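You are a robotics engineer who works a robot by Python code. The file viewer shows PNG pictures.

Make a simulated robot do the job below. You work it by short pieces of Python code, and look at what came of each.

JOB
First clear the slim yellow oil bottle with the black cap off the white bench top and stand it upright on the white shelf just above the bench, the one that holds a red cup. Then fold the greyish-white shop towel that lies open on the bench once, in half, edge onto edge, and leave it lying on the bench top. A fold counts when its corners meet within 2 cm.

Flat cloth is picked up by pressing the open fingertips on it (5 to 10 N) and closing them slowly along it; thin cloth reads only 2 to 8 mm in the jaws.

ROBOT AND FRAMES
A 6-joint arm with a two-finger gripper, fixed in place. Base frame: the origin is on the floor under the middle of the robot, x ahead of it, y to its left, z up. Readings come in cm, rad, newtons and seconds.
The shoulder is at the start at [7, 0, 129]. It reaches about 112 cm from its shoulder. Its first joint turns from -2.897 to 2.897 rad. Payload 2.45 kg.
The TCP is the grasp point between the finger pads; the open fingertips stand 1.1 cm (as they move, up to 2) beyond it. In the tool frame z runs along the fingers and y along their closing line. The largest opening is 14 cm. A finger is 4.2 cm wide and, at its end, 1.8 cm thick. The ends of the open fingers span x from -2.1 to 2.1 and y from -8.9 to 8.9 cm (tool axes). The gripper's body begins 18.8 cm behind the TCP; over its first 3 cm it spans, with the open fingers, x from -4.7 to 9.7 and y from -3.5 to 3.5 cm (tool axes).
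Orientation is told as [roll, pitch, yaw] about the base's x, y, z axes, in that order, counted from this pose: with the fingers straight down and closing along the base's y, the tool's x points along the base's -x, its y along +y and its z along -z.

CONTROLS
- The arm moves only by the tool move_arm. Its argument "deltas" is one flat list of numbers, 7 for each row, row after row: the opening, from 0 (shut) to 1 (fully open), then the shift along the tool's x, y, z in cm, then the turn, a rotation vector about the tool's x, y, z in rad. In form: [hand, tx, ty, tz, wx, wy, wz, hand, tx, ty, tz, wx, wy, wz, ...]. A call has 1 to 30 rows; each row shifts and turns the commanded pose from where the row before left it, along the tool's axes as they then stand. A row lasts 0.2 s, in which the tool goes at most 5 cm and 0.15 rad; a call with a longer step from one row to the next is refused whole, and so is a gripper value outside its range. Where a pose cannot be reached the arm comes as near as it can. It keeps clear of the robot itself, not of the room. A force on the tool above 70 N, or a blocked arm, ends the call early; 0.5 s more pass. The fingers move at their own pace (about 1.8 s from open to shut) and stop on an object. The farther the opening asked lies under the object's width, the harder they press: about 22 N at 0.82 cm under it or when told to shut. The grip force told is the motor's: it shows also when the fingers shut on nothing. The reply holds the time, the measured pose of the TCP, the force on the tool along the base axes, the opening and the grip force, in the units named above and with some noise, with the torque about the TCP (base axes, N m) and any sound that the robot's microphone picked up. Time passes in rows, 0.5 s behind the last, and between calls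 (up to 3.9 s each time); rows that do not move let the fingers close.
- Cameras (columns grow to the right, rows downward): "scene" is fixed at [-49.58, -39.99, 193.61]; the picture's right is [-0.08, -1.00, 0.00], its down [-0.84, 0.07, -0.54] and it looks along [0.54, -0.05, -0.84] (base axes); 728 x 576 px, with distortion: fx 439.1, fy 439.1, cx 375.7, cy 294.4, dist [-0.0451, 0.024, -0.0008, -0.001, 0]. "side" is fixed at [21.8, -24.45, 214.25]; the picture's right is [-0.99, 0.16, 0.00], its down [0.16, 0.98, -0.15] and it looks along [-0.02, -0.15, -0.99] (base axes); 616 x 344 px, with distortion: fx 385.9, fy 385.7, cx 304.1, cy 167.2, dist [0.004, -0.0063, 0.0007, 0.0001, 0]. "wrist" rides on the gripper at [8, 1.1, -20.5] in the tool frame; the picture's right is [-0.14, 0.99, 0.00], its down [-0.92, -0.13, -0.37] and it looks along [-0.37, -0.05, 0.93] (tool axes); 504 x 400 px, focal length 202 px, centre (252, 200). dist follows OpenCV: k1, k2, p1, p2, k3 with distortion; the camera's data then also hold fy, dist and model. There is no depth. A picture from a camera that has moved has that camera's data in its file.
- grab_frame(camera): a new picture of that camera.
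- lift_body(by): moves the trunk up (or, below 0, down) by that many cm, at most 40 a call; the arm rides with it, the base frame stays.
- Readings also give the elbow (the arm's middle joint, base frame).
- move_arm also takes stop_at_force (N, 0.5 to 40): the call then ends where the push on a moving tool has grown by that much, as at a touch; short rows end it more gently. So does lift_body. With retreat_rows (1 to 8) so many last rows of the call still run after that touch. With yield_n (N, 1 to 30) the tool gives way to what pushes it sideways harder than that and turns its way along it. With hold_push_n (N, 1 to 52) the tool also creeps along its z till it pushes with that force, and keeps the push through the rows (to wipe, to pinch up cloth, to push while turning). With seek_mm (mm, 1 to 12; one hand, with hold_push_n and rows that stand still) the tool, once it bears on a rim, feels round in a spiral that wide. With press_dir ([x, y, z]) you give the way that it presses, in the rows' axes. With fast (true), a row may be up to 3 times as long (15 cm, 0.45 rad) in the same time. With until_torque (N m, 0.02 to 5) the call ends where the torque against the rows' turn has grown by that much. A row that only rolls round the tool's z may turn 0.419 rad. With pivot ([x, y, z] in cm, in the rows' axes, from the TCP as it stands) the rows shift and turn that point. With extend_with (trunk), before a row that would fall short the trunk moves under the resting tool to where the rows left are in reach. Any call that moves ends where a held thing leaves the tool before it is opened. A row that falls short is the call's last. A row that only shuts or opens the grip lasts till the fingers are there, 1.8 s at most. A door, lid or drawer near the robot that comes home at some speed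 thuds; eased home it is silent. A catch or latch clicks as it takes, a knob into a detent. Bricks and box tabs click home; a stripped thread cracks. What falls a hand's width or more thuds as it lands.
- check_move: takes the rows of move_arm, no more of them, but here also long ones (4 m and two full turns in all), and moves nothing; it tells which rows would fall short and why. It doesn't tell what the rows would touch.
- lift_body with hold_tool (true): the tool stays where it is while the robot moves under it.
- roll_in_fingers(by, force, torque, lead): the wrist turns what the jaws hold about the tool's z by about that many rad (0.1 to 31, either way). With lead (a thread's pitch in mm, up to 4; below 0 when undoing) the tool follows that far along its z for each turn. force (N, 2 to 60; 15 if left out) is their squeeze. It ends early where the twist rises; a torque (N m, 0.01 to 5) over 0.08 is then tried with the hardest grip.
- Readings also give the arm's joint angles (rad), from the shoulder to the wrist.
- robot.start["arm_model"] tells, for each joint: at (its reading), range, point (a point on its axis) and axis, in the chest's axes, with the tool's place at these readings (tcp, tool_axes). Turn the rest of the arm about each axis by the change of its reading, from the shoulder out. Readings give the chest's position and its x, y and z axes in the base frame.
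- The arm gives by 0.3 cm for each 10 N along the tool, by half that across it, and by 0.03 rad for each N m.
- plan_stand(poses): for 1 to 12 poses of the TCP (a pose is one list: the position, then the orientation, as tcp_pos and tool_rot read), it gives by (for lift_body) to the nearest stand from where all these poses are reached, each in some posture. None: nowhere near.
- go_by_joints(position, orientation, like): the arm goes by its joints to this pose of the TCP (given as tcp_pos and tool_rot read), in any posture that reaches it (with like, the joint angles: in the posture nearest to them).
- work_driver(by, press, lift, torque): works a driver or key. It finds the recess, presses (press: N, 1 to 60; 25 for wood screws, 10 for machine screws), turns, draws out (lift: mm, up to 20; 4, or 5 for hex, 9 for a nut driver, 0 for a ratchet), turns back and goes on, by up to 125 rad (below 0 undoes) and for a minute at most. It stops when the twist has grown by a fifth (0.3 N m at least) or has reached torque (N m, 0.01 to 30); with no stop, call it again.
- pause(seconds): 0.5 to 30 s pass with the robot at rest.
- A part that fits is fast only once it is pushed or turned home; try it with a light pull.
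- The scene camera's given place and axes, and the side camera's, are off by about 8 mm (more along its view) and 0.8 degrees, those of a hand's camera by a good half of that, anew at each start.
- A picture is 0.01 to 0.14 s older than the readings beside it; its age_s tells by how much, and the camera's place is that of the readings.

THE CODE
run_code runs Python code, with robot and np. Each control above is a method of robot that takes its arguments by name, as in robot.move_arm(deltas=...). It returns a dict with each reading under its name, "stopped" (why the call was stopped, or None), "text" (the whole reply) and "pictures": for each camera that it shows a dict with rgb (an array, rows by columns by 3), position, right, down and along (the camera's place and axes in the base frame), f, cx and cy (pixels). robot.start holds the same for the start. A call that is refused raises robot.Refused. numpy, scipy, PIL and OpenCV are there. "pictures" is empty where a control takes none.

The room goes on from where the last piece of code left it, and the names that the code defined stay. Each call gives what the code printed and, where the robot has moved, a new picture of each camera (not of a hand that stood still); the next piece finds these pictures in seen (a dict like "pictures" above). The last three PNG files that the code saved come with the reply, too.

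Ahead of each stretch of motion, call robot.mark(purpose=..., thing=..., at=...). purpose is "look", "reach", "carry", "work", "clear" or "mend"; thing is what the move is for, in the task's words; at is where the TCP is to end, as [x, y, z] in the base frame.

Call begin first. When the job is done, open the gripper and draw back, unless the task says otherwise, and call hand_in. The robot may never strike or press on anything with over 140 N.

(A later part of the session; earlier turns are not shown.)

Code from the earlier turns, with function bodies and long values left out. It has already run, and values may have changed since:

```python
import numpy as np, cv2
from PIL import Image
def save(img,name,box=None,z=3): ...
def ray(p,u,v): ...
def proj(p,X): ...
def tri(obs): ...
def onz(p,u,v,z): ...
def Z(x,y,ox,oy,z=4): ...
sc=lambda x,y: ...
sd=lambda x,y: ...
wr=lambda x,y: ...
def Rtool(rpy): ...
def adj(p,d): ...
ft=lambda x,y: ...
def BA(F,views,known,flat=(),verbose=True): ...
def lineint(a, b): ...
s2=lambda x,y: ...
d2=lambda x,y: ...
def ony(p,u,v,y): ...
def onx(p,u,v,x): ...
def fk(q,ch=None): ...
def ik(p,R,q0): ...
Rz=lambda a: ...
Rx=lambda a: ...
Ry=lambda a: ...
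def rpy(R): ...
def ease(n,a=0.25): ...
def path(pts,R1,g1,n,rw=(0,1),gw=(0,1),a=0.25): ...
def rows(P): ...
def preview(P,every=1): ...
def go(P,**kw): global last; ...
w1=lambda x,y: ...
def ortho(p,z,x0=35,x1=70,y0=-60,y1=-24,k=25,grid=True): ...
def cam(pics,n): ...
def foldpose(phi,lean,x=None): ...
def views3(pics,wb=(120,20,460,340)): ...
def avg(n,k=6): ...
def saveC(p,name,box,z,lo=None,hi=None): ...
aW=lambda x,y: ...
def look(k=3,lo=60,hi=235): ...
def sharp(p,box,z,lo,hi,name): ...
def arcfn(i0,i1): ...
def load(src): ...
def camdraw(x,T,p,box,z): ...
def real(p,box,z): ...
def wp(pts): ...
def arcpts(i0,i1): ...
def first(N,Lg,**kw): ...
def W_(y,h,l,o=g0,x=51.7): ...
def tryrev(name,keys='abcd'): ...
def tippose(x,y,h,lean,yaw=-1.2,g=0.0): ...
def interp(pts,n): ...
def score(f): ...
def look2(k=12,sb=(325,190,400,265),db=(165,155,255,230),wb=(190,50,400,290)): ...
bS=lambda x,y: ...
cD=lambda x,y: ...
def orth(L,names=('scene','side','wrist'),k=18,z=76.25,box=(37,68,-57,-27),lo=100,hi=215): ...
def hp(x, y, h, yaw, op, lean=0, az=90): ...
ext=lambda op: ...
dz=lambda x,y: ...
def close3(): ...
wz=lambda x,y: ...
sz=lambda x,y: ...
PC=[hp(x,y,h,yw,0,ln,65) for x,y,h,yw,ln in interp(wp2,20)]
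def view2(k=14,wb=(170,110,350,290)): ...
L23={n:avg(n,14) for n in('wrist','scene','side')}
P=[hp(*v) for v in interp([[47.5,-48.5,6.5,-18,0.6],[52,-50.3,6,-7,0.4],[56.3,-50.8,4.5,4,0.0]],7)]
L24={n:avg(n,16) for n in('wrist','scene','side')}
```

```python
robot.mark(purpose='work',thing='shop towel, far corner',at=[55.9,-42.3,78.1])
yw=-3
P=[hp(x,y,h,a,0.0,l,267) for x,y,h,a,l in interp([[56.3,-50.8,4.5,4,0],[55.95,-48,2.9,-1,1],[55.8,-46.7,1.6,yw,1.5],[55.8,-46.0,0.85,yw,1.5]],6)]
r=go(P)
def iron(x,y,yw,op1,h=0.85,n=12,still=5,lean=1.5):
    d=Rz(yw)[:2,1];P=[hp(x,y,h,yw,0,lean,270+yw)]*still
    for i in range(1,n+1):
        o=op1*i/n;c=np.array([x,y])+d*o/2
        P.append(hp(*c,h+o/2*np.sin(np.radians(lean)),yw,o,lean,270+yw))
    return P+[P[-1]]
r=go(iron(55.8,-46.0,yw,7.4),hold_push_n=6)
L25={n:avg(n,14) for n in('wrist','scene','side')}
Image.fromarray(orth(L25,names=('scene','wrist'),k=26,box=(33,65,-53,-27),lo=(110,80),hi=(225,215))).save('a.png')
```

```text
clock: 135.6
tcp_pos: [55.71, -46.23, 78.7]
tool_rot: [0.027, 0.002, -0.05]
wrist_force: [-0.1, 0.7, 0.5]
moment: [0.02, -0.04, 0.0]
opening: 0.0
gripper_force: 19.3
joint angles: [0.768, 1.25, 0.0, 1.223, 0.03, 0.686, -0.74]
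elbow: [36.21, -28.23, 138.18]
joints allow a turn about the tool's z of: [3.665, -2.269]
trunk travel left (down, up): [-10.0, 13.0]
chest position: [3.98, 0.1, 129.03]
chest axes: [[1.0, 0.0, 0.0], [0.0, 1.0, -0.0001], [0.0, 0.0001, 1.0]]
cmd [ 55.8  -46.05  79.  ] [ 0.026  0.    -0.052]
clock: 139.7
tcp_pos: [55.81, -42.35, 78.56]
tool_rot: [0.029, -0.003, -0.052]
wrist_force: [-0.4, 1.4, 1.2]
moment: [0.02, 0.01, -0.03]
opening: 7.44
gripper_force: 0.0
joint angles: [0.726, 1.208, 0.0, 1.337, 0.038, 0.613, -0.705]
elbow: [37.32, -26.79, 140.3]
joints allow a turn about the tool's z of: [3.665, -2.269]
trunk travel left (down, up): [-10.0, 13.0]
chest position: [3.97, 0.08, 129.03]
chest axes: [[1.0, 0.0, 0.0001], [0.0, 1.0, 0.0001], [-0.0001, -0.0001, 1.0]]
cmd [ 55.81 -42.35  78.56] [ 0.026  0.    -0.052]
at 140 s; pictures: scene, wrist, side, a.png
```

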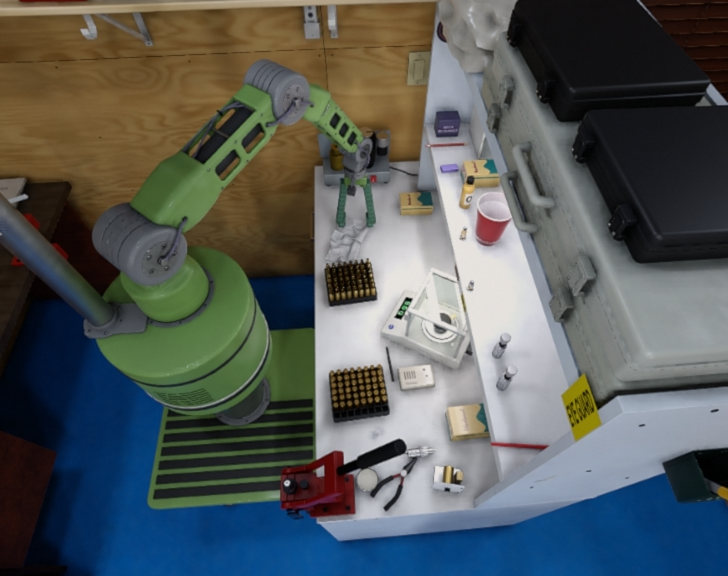

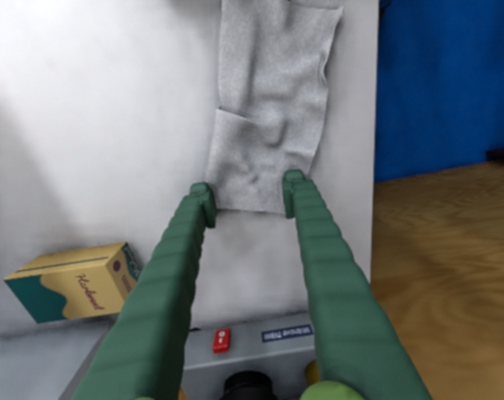

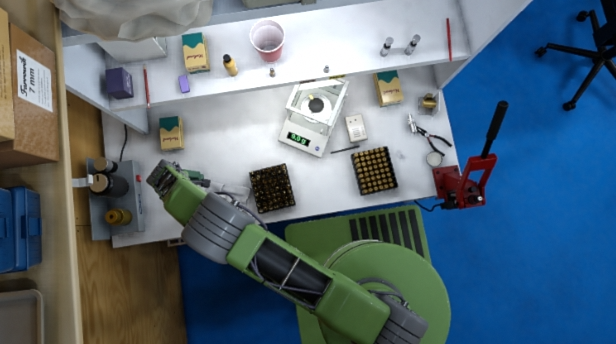

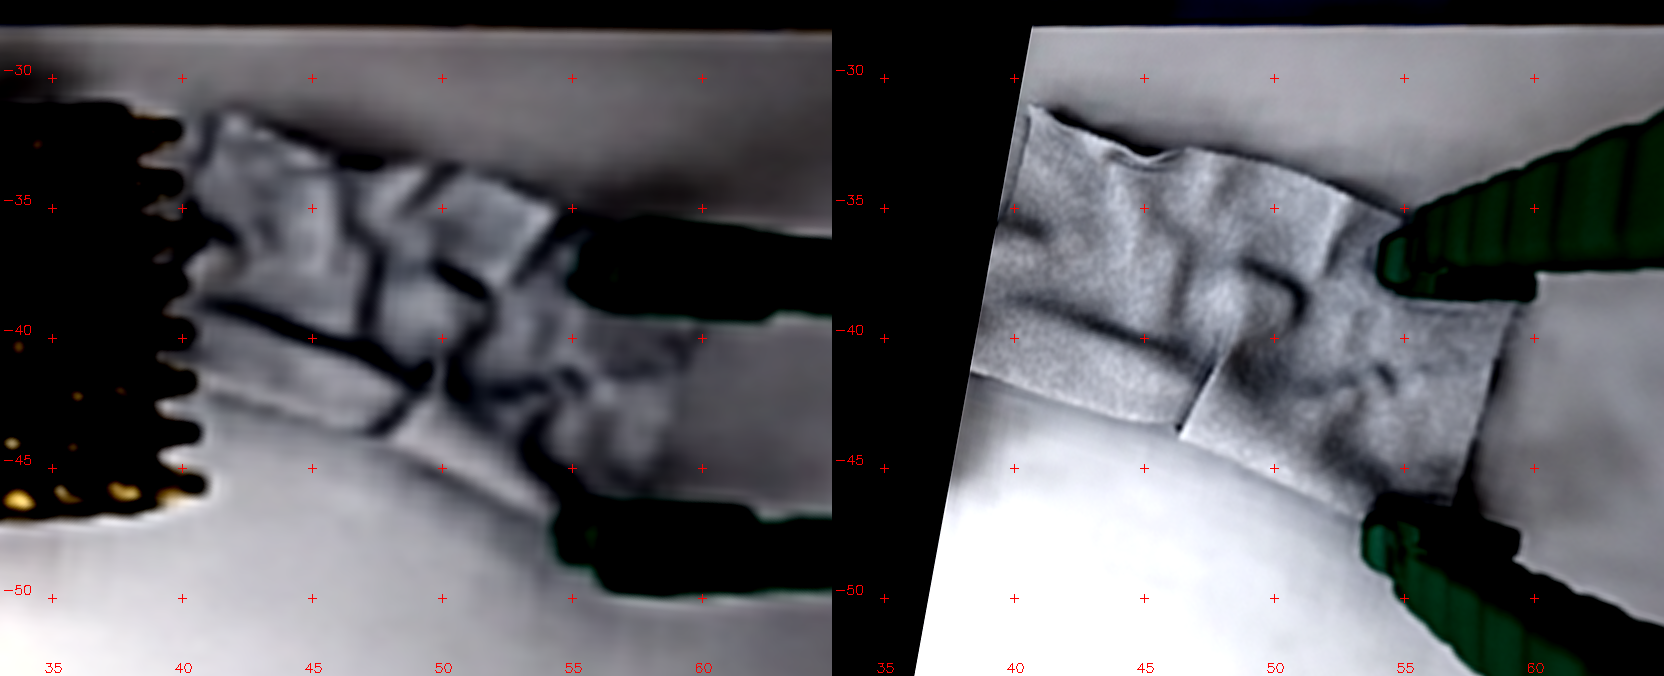

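```python
robot.mark(purpose='clear',thing='shop towel',at=[50,-39,92])
P=[hp(55.85,-42.3,1.6,yw,7.4,1.5,267)]+[hp(x,y,h,a,o,l,267) for x,y,h,a,o,l in interp([[55.85,-42.3,1.6,yw,7.4,1.5],[55.2,-42,6,-5,8.5,1],[52.5,-40.5,11,-10,12,0],[50,-39,14,-14,14,0]],9)]
preview(P,20);r=go(P)
L26={n:avg(n,20) for n in('wrist','scene','side')}
Image.fromarray(orth(L26,names=('scene','wrist'),k=28,box=(34,64,-52,-27),lo=(110,80),hi=(215,205))).save('a.png')
```

```text
max step 2.14 0.033
0 [ 55.8 -42.4  79.7] q [ 0.73  1.18  1.35  0.04  0.62 -0.7 ] el [ 37. -26. 141.] wr [ 56. -43. 112.] cam [ 48. -41. 100.] 0.53
9 [ 50.  -39.   92.2] q [ 0.74  0.84  1.72  0.    0.59 -0.49] el [ 32. -22. 154.] wr [ 50. -39. 124.] cam [ 43. -36. 113.] 1.0
clock: 142.5
tcp_pos: [50.11, -38.93, 92.26]
tool_rot: [0.003, -0.003, -0.247]
wrist_force: [0.1, 0.1, -0.2]
moment: [-0.02, -0.01, 0.01]
opening: 13.99
gripper_force: 0.1
joint angles: [0.735, 0.833, 0.0, 1.721, 0.003, 0.585, -0.492]
elbow: [31.91, -22.63, 154.28]
joints allow a turn about the tool's z of: [3.491, -2.443]
trunk travel left (down, up): [-10.0, 13.0]
chest position: [3.97, 0.09, 129.03]
chest axes: [[1.0, 0.0, 0.0001], [0.0, 1.0, 0.0], [-0.0001, 0.0, 1.0]]
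cmd [ 50.   -39.    92.15] [ 0.     0.    -0.244]
at 142 s; pictures: scene, wrist, side, a.png
```

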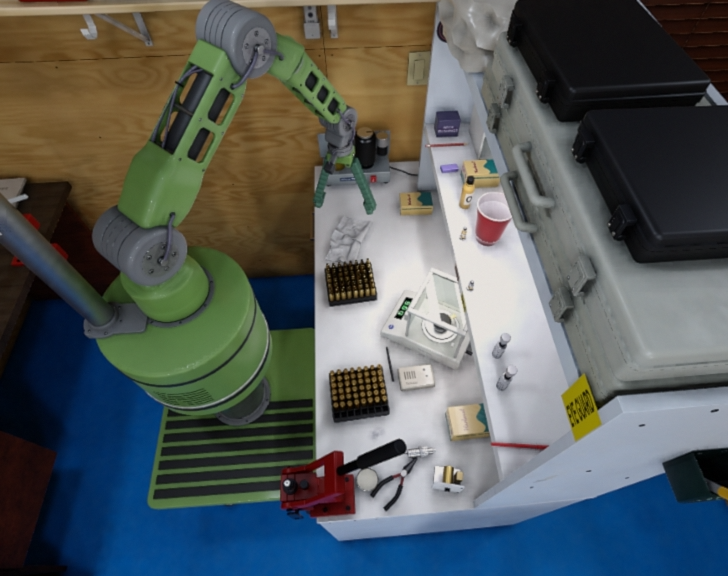

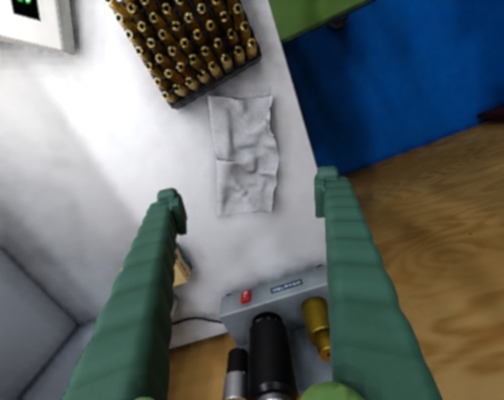

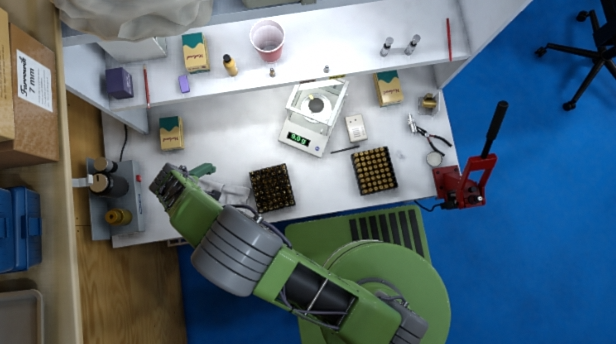

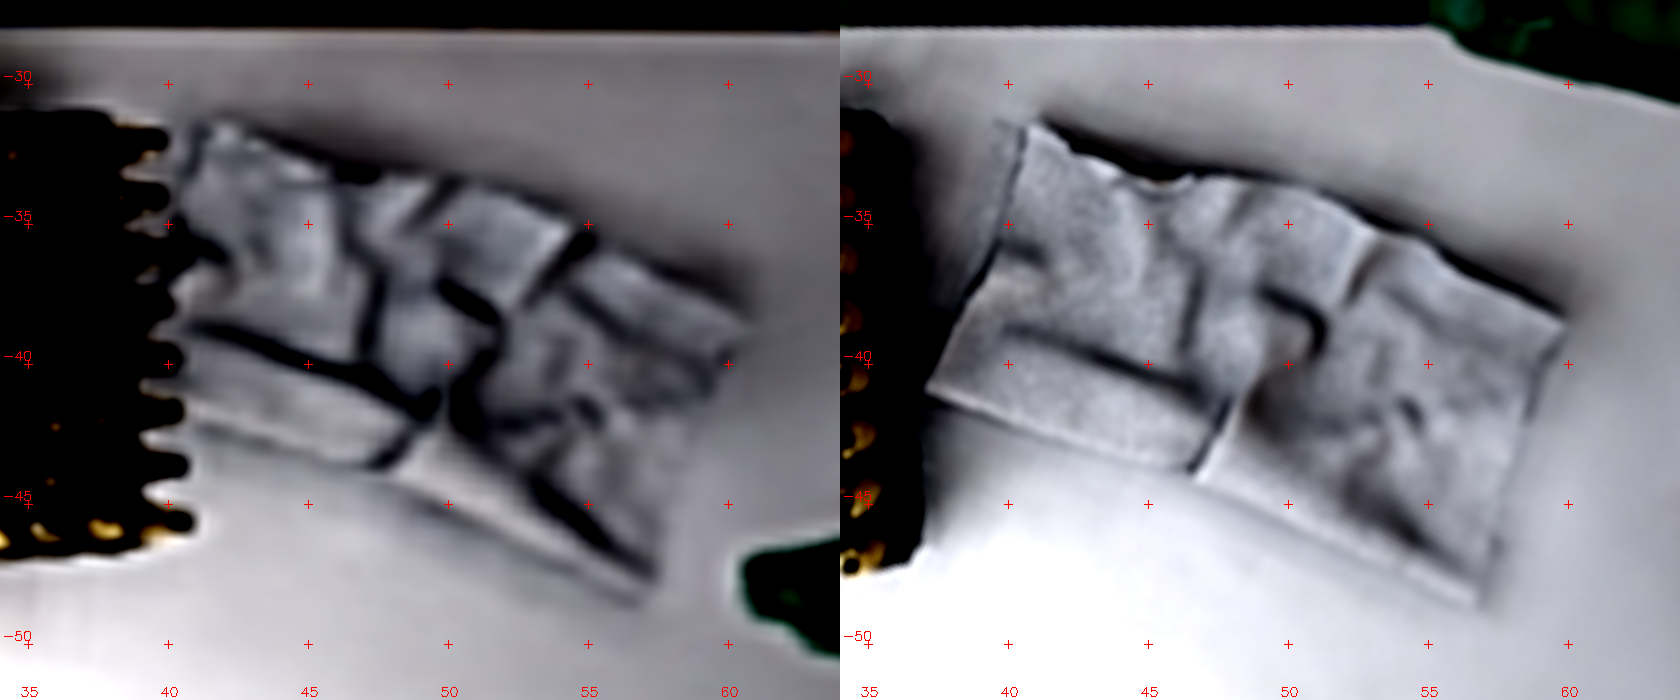

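```python
import inspect
L27={n:avg(n,12) for n in ['wrist','scene','side']}
for n in L27:
    c=cam(L27,n)
    print(n,c['position'].round(1),proj(c,[[39.6,-31.3,76.25],[59.5,-38.3,76.25]]).round(1))
Image.fromarray(cv2.resize(L27['wrist']['rgb'],None,fx=2.5,fy=2.5,interpolation=cv2.INTER_CUBIC).clip(0,255).astype('u1')).save('w.png')
Image.fromarray(np.clip(orth(L27,box=(33,65,-53,-26),k=16),0,255).astype('u1')).save('o.png')
Image.fromarray(cv2.resize(L27['scene']['rgb'],None,fx=2,fy=2,interpolation=cv2.INTER_CUBIC).clip(0,255).astype('u1')).save('s.png')
```

```text
wrist [ 42.7 -35.7 112.2] [[270.   86.9]
 [271.4 209.3]]
scene [-49.5 -40.2 193.9] [[324.6 263.5]
 [342.9 218. ]]
side [ 21.7 -24.4 214. ] [[249.3 215.5]
 [190.9 205.4]]
at 142 s; pictures: w.png, o.png, s.png
```

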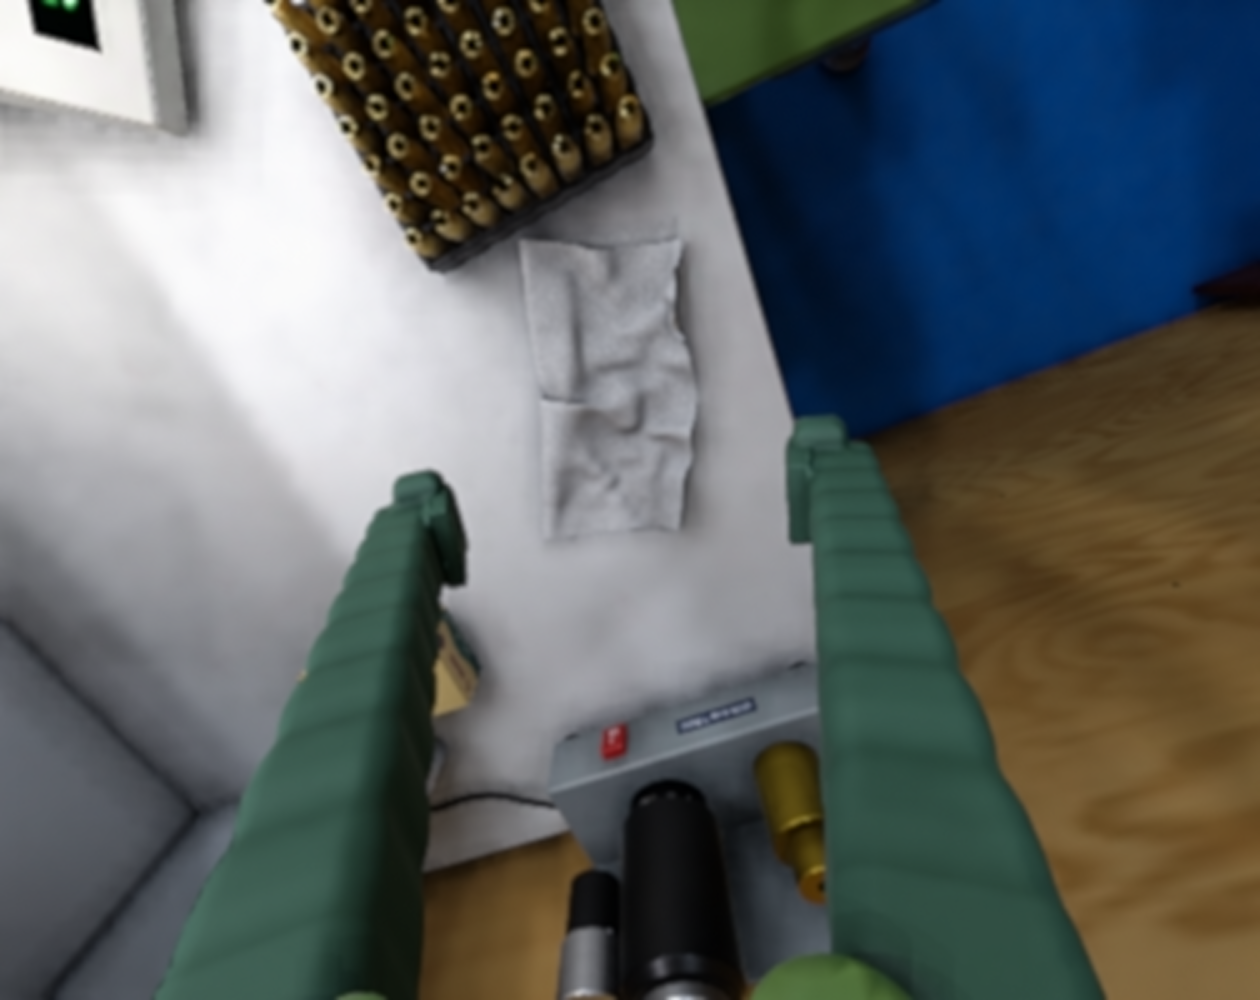

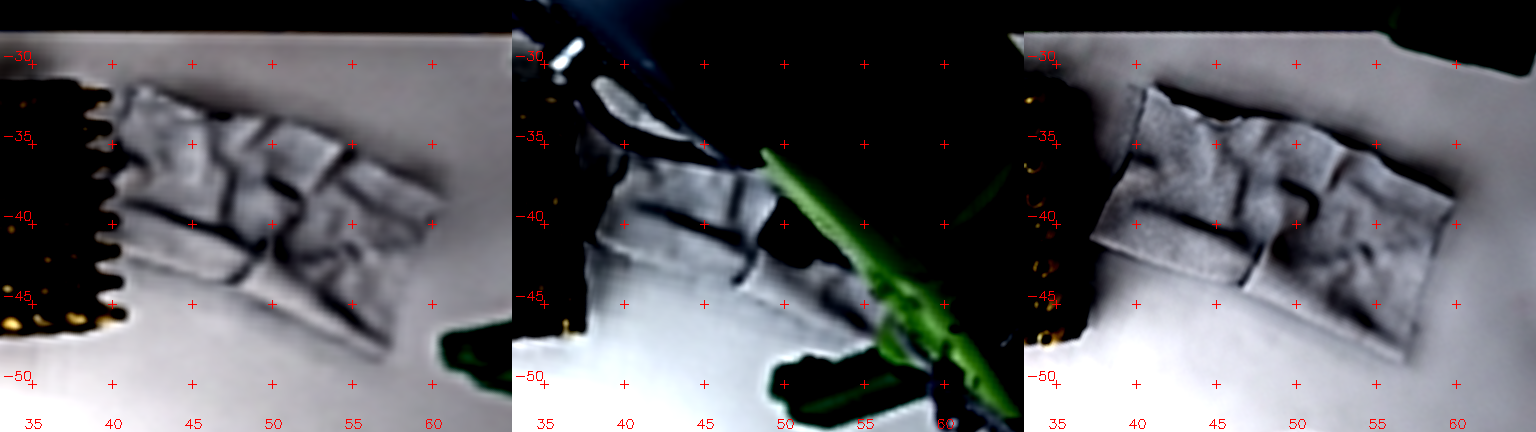

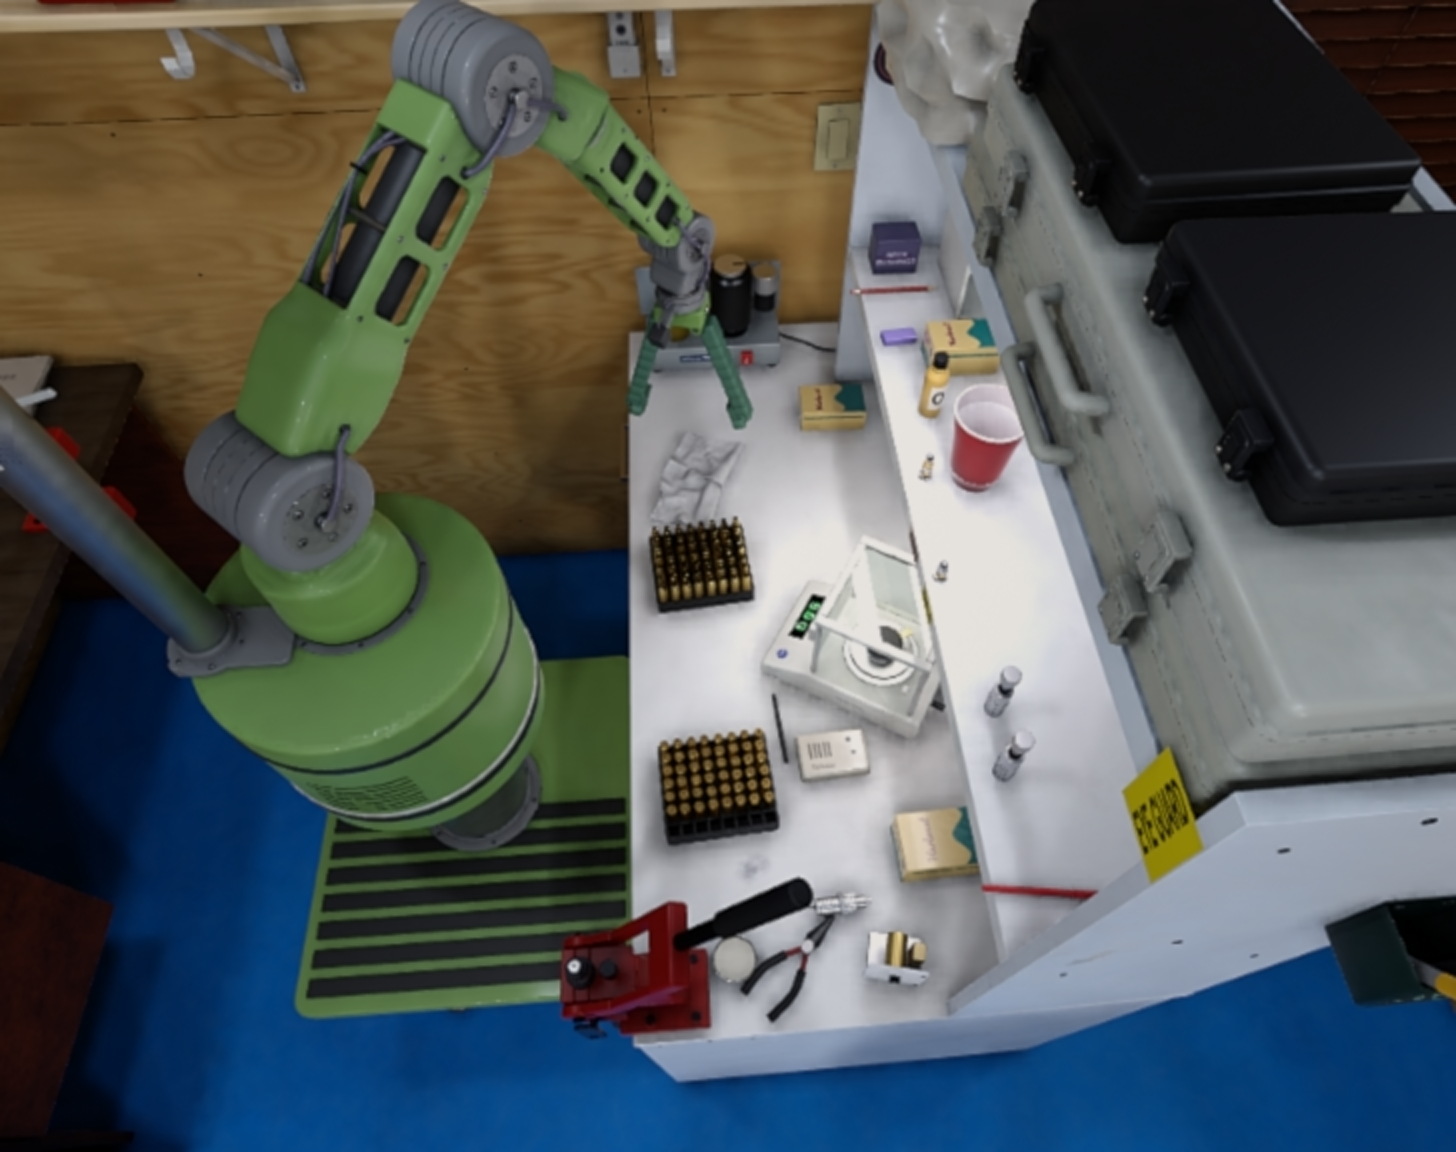

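```python
def saveG(p,name,box,z,lo,hi,sh=0.8):
    g=p['rgb'].astype('f4').mean(2);g=g+sh*(g-cv2.GaussianBlur(g,(0,0),1.2))
    im=g[box[1]:box[3],box[0]:box[2]]
    im=cv2.resize(im,None,fx=z,fy=z,interpolation=cv2.INTER_CUBIC)
    return np.clip((im-lo)/(hi-lo)*255,0,255).astype('u1')
a=saveG(L27['wrist'],'',(235,72,295,122),12,90,185)
b=saveG(L27['wrist'],'',(235,180,295,230),12,90,185)
Image.fromarray(np.hstack([a,b])).save('w.png')
a=saveG(L27['scene'],'',(312,244,342,269),24,110,205)
b=saveG(L27['scene'],'',(330,205,360,230),24,110,205)
Image.fromarray(np.hstack([a,b])).save('s.png')
```

```text
at 142 s; pictures: w.png, s.png
```

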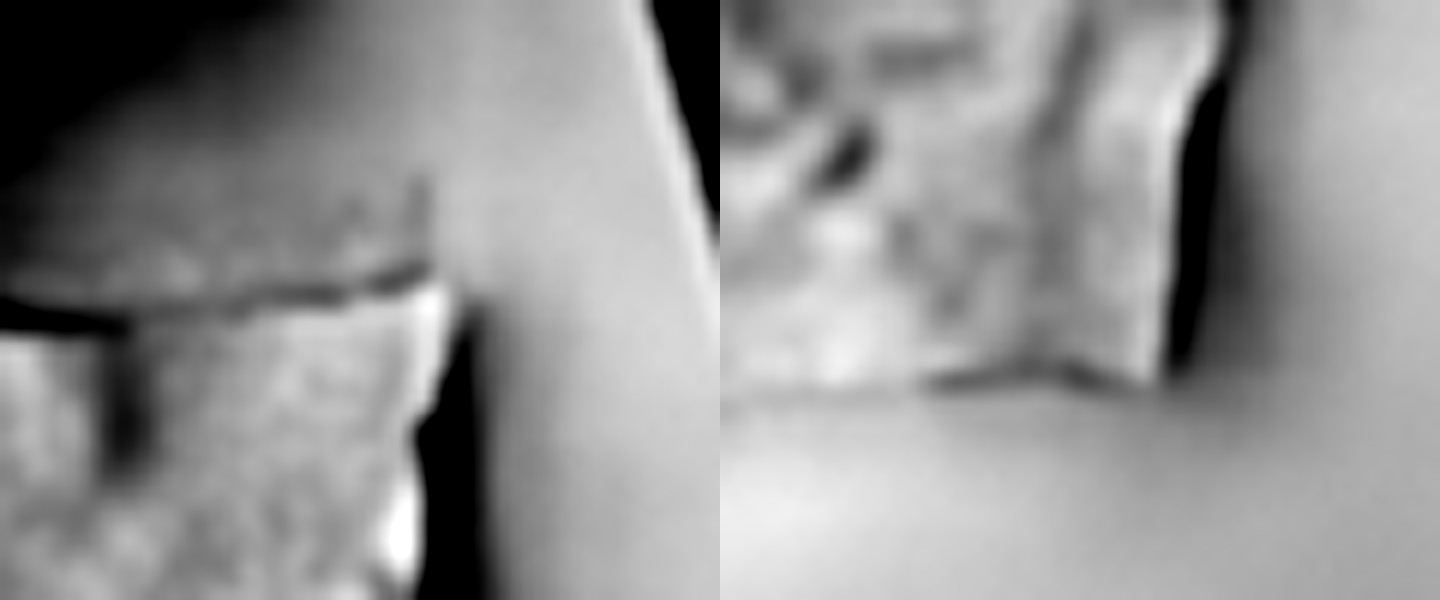

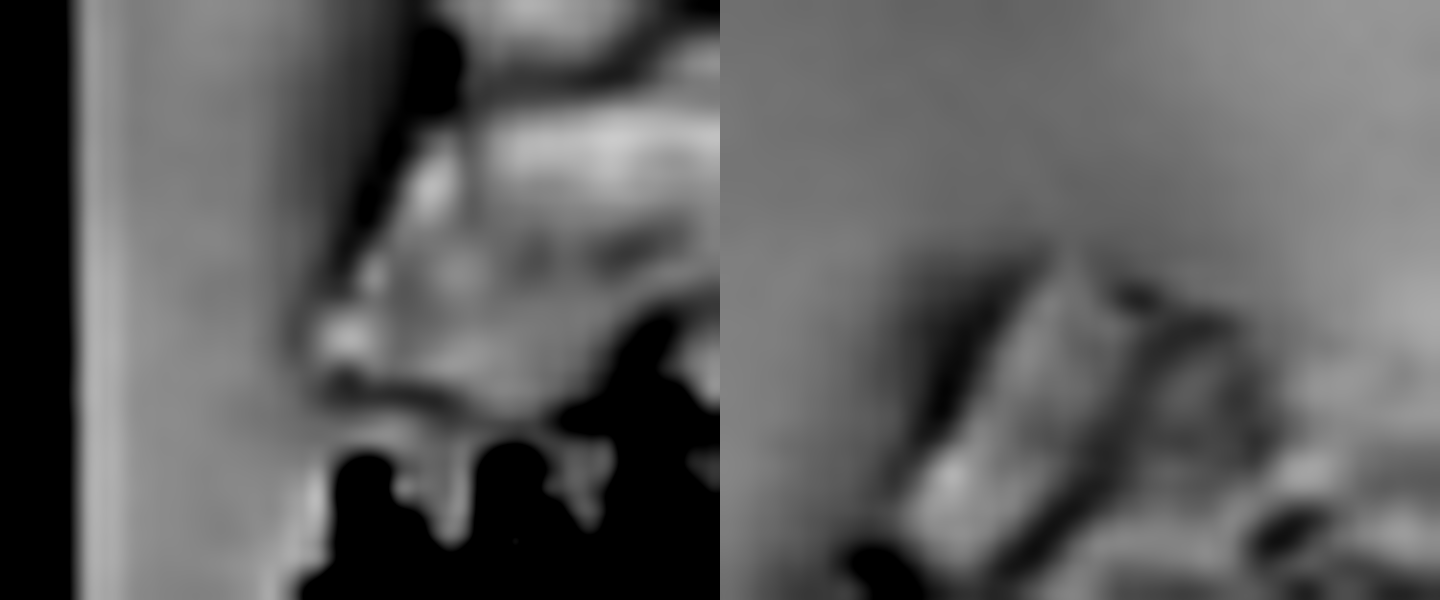

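```python
W=cam(L27,'wrist');Sc=cam(L27,'scene')
for sv in [(312,335),(312,345),(312,360)]:
    T1=tri([(W,*Z(452,280,235,72,12)),(Sc,*Z(*sv,312,244,24))]);
    B1=onz(W,*Z(428,172,235,72,12),76.25)
    print(T1,B1,np.linalg.norm(T1[0]-B1))
for sv in [(350,235),(350,250),(350,265)]:
    T2=tri([(W,*Z(438,388,235,180,12)),(Sc,*Z(*sv,330,205,24))]);print(T2,np.linalg.norm(T2[0]-[59.5,-38.3,76.25]))
# reference: fold far end
print(proj(W,[56.9,-48.5,76.3]),proj(Sc,[56.9,-48.5,76.3]))
a=saveG(L27['wrist'],'',(195,75,295,230),7,70,200)
a2=saveG(L27['scene'],'',(318,208,378,270),1085/62,110,215)
print(a.shape,a2.shape)
Image.fromarray(np.hstack([a,a2[:a.shape[0]]])).save('w.png')
```

```text
(array([ 40.87352844, -31.50911687,  77.89654482]), [array([ 0.3, -0.1]), array([ 0.1, -0. ])]) [ 39.48561801 -31.22395921  76.25      ] 2.1722615183707066
(array([ 40.86216465, -31.48673256,  77.68736102]), [array([ 0.3, -0.1]), array([ 0.1, -0. ])]) [ 39.48561801 -31.22395921  76.25      ] 2.0074703507116265
(array([ 40.84506941, -31.45305852,  77.37268297]), [array([ 0.3, -0.1]), array([ 0.1, -0. ])]) [ 39.48561801 -31.22395921  76.25      ] 1.7779234130528867
(array([ 58.92467277, -38.61437919,  78.63343108]), [array([-1.1,  0.8]), array([-0.7,  0.2])]) 2.4719586129447473
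(array([ 59.20589058, -38.62780998,  78.02842999]), [array([-0.9,  0.6]), array([-0.6,  0.2])]) 1.8321498207565805
(array([ 59.48912745, -38.6413341 ,  77.41882792]), [array([-0.8,  0.5]), array([-0.5,  0.1])]) 1.2176969582805188
[[218.51773536 215.93619415]] [[371.73324216 221.56030824]]
(1085, 700) (1085, 1050)
at 142 s; pictures: w.png
```

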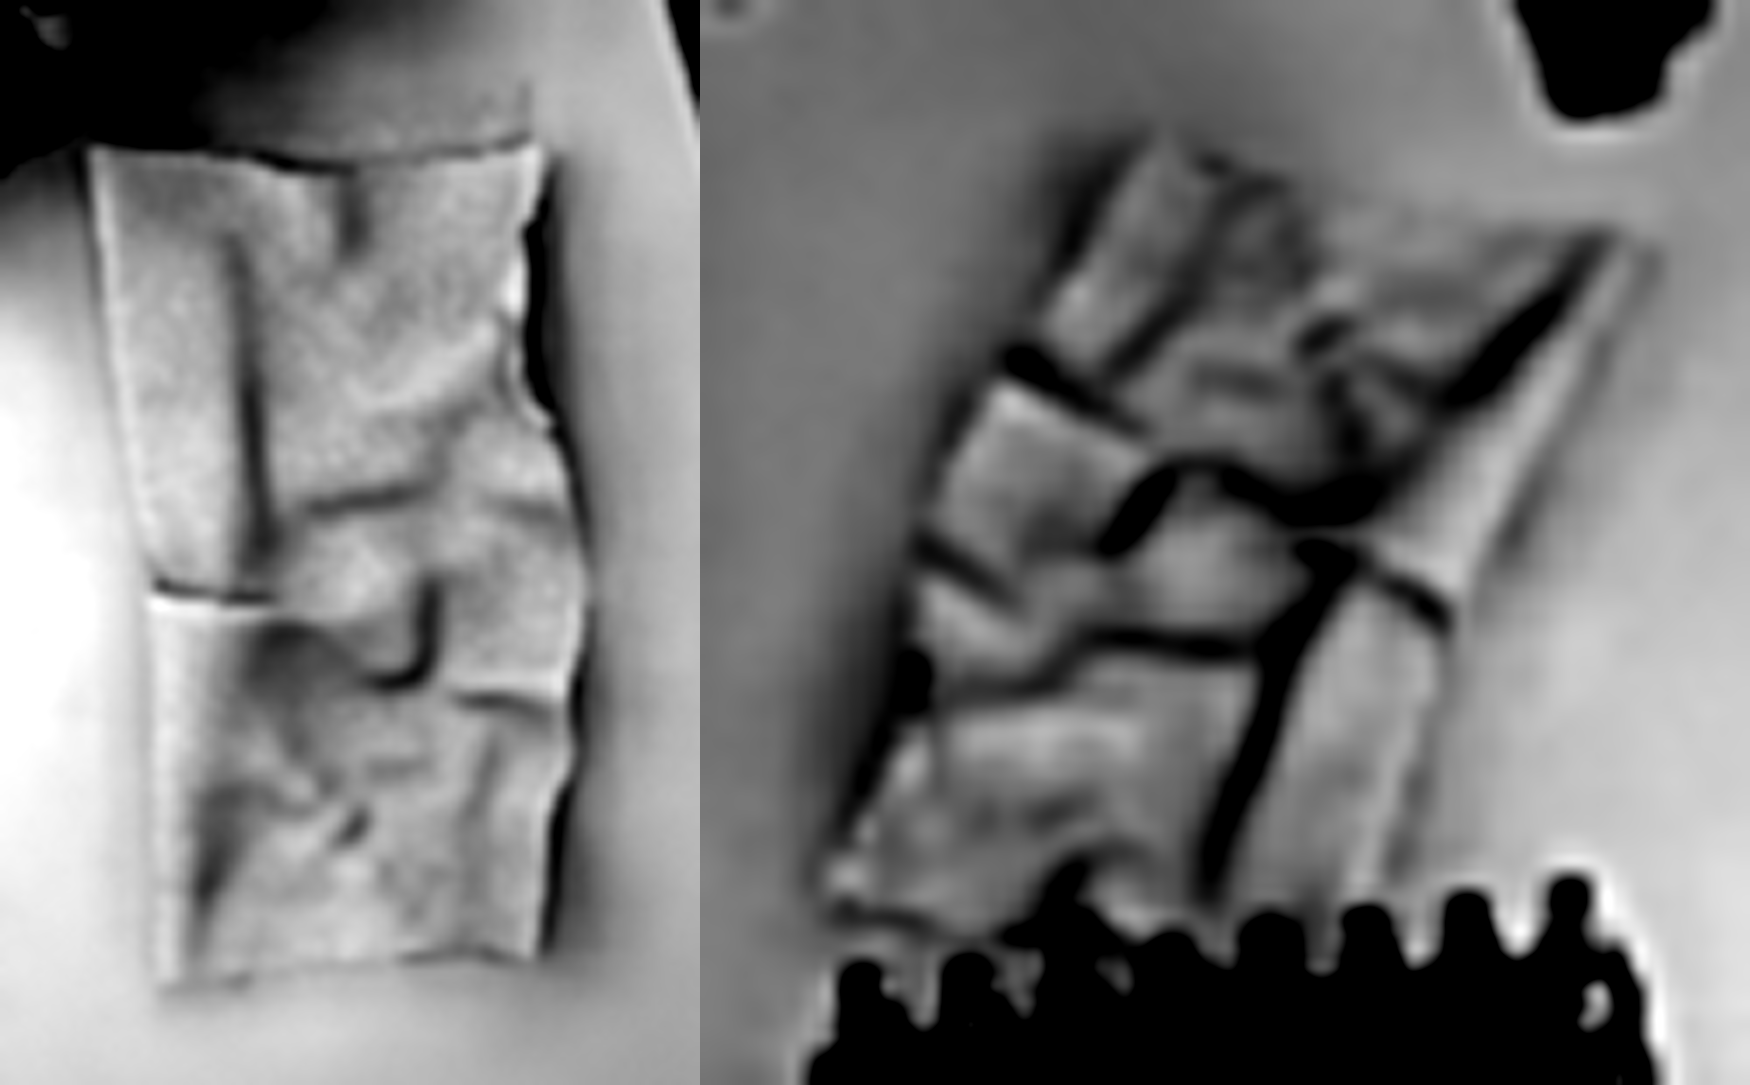

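```python
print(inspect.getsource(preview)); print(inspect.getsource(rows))
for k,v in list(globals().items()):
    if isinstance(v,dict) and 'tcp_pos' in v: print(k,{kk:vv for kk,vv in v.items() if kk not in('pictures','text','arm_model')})
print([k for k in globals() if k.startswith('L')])
F1=np.array([39.5,-31.2]);F2=np.array([59.5,-38.3]);e=(F2-F1)/np.linalg.norm(F2-F1);nin=np.array([e[1],-e[0]])
print(e,nin)
H=F1+17.3*e+2.0*nin;E=F1+1.5*e+1.1*nin;d=(E-H)/np.linalg.norm(E-H);yw=np.degrees(np.arctan2(-d[0],d[1]));C0=H+0.9*d
print(H,E,yw,C0)
Wp=interp([[50,-39,14,-14,14,0],[52.5,-38.7,10.5,28,7,0.7],[C0[0],C0[1],5,yw,0,1.5]],11)
P=[hp(x,y,h,w,o,l,270+w) for x,y,h,w,o,l in Wp]
preview(P,3)
```

```text
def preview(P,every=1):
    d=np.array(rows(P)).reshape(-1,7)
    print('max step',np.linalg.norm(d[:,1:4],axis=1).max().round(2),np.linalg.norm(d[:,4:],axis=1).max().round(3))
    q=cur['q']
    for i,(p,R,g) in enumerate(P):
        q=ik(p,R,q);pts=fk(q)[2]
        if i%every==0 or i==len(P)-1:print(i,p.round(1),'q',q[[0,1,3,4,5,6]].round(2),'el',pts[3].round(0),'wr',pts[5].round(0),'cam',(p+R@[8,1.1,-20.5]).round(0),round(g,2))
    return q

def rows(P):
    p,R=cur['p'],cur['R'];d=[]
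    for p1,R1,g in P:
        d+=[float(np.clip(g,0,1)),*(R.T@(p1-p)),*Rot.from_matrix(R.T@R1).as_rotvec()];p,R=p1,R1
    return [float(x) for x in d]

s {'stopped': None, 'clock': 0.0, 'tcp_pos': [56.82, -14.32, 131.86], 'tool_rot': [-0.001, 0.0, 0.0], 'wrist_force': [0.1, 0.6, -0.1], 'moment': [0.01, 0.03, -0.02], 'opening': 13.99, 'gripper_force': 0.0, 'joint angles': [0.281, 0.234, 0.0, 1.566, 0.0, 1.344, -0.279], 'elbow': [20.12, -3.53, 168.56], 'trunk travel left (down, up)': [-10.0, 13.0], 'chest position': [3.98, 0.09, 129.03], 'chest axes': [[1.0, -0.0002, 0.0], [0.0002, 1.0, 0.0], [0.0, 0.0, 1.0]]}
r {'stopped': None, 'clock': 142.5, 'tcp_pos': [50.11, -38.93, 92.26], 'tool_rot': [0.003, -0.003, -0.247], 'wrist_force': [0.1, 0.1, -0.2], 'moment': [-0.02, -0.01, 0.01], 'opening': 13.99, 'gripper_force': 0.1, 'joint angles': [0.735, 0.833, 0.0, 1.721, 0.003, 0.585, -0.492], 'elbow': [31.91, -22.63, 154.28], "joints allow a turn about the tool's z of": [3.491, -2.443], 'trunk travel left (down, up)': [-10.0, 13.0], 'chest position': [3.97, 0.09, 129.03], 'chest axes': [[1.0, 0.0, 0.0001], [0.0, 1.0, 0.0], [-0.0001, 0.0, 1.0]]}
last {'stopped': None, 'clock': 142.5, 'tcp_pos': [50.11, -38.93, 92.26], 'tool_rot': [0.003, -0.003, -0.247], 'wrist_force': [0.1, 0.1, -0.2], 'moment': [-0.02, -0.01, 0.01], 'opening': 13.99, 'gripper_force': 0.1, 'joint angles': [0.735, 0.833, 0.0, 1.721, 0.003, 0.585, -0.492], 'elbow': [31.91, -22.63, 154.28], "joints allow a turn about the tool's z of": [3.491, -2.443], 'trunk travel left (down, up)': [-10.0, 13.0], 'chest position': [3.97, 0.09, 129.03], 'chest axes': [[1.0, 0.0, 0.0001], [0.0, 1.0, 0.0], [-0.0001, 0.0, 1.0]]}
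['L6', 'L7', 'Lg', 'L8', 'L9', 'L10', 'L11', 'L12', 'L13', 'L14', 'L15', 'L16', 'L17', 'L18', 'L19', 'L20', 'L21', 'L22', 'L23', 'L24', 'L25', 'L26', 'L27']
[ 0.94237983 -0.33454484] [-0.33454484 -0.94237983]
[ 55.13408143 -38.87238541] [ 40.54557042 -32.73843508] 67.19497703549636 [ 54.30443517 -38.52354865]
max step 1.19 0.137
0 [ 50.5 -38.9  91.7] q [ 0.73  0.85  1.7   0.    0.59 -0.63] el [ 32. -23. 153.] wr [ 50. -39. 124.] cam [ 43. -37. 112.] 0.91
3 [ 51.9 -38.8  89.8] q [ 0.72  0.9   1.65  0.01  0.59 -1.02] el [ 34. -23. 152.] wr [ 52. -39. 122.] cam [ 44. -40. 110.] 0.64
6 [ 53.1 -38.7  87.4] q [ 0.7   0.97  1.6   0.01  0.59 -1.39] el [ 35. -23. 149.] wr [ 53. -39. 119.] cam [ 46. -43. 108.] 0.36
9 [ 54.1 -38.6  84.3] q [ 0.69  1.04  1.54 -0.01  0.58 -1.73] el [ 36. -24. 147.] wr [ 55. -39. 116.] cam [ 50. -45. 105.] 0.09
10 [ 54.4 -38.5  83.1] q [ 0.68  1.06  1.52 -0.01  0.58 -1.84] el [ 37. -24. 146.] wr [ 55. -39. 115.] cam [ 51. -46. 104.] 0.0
at 142 s; pictures: none, as the robot has not moved
```

```python
robot.mark(purpose='reach',thing='greyish-white shop towel',at=[54.3,-38.5,78.8])
r=go(P)
L28={n:avg(n,10) for n in ['wrist','scene','side']}
W8=cam(L28,'wrist')
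print(proj(W8,[[39.5,-31.2,76.25],[40.86,-31.5,77.7],[59.5,-38.3,76.25],[59.2,-38.6,78]]))
g=L28['wrist']['rgb'];g=g+.7*(g-cv2.GaussianBlur(g,(0,0),1.2))
Image.fromarray(np.clip((cv2.resize(g[40:300,150:450],None,fx=5,fy=5,interpolation=cv2.INTER_CUBIC)-50)*1.5,0,255).astype('u1')).save('w.png')
```

```text
clock: 145.2
tcp_pos: [54.52, -38.58, 83.21]
tool_rot: [0.03, -0.004, 1.171]
wrist_force: [-0.4, -0.2, -0.4]
moment: [-0.02, -0.03, 0.0]
opening: 0.0
gripper_force: 21.2
joint angles: [0.679, 1.066, 0.0, 1.517, -0.009, 0.588, -1.843]
elbow: [36.59, -23.96, 145.57]
joints allow a turn about the tool's z of: [4.712, -1.047]
trunk travel left (down, up): [-10.0, 13.0]
chest position: [3.97, 0.1, 129.03]
chest axes: [[1.0, 0.0, 0.0001], [0.0, 1.0, -0.0001], [-0.0001, 0.0001, 1.0]]
cmd [ 54.35 -38.54  83.15] [0.026 0.    1.173]
[[369.70074207 170.61851586]
 [365.40619465 176.55805963]
 [220.43209137 199.99815616]
 [219.54515081 202.01969308]]
at 145 s; pictures: scene, wrist, side, w.png
```

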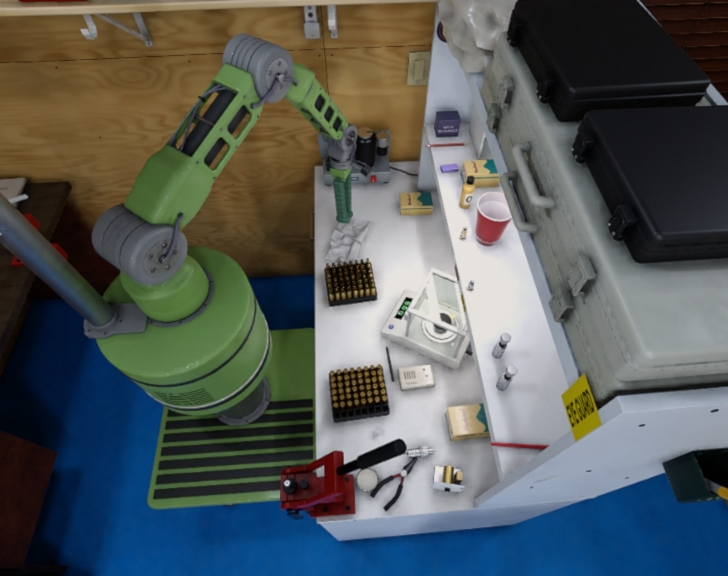

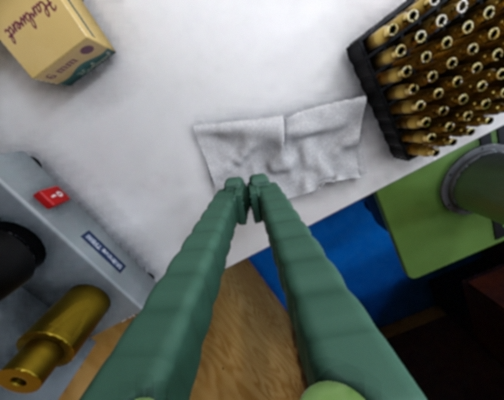

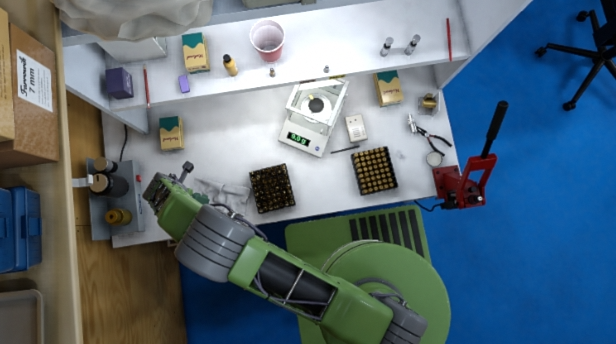

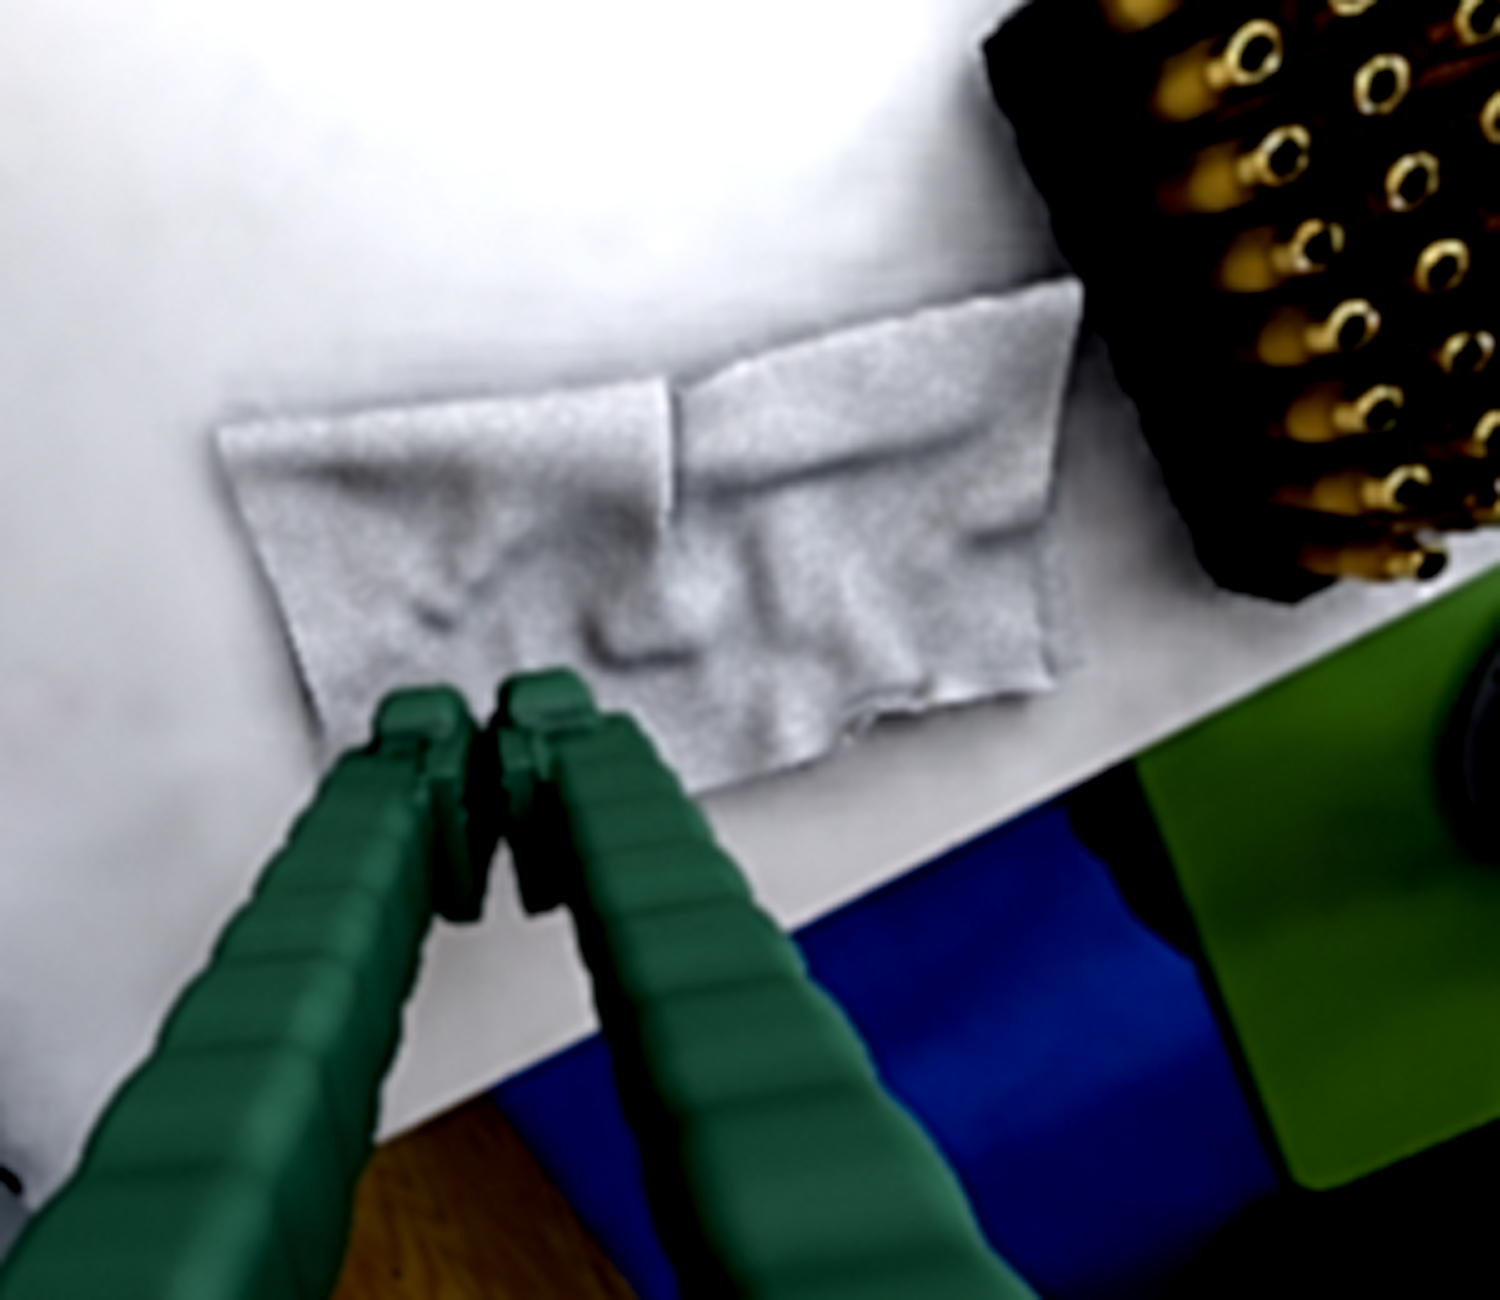

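```python
a=saveG(L28['wrist'],'',(310,135,380,200),14,90,215)
Image.fromarray(a).save('w.png')
for nm,a_,b_ in [('T1',Z(452,280,235,72,12),Z(1057,687,150,40,5)),('B1',Z(428,172,235,72,12),Z(1085,660,150,40,5)),('foldnear',Z(88,146,195,75,7),Z(1083,278,150,40,5)),('foldfar',Z(160,985,195,75,7),Z(213,428,150,40,5)),('pleat',Z(148,592,195,75,7),Z(668,377,150,40,5))]:
    print(nm,tri([(W,*a_),(W8,*b_)]))
```

```text
T1 (array([ 40.93197483, -31.33522252,  76.78081166]), [array([0.8, 0.6]), array([ 0.6, -1. ])])
B1 (array([ 39.55274298, -31.05493897,  75.63799022]), [array([0.8, 0.6]), array([ 0.6, -1. ])])
foldnear (array([ 37.22184014, -40.72874394,  77.12171015]), [array([0.9, 0.4]), array([ 0.6, -1.3])])
foldfar (array([ 56.65731143, -48.44180675,  76.66891491]), [array([0.5, 0.4]), array([ 0.4, -1. ])])
pleat (array([ 46.59557727, -43.81332785,  77.13743747]), [array([0.8, 0.4]), array([ 0.4, -1.2])])
at 145 s; pictures: w.png
```

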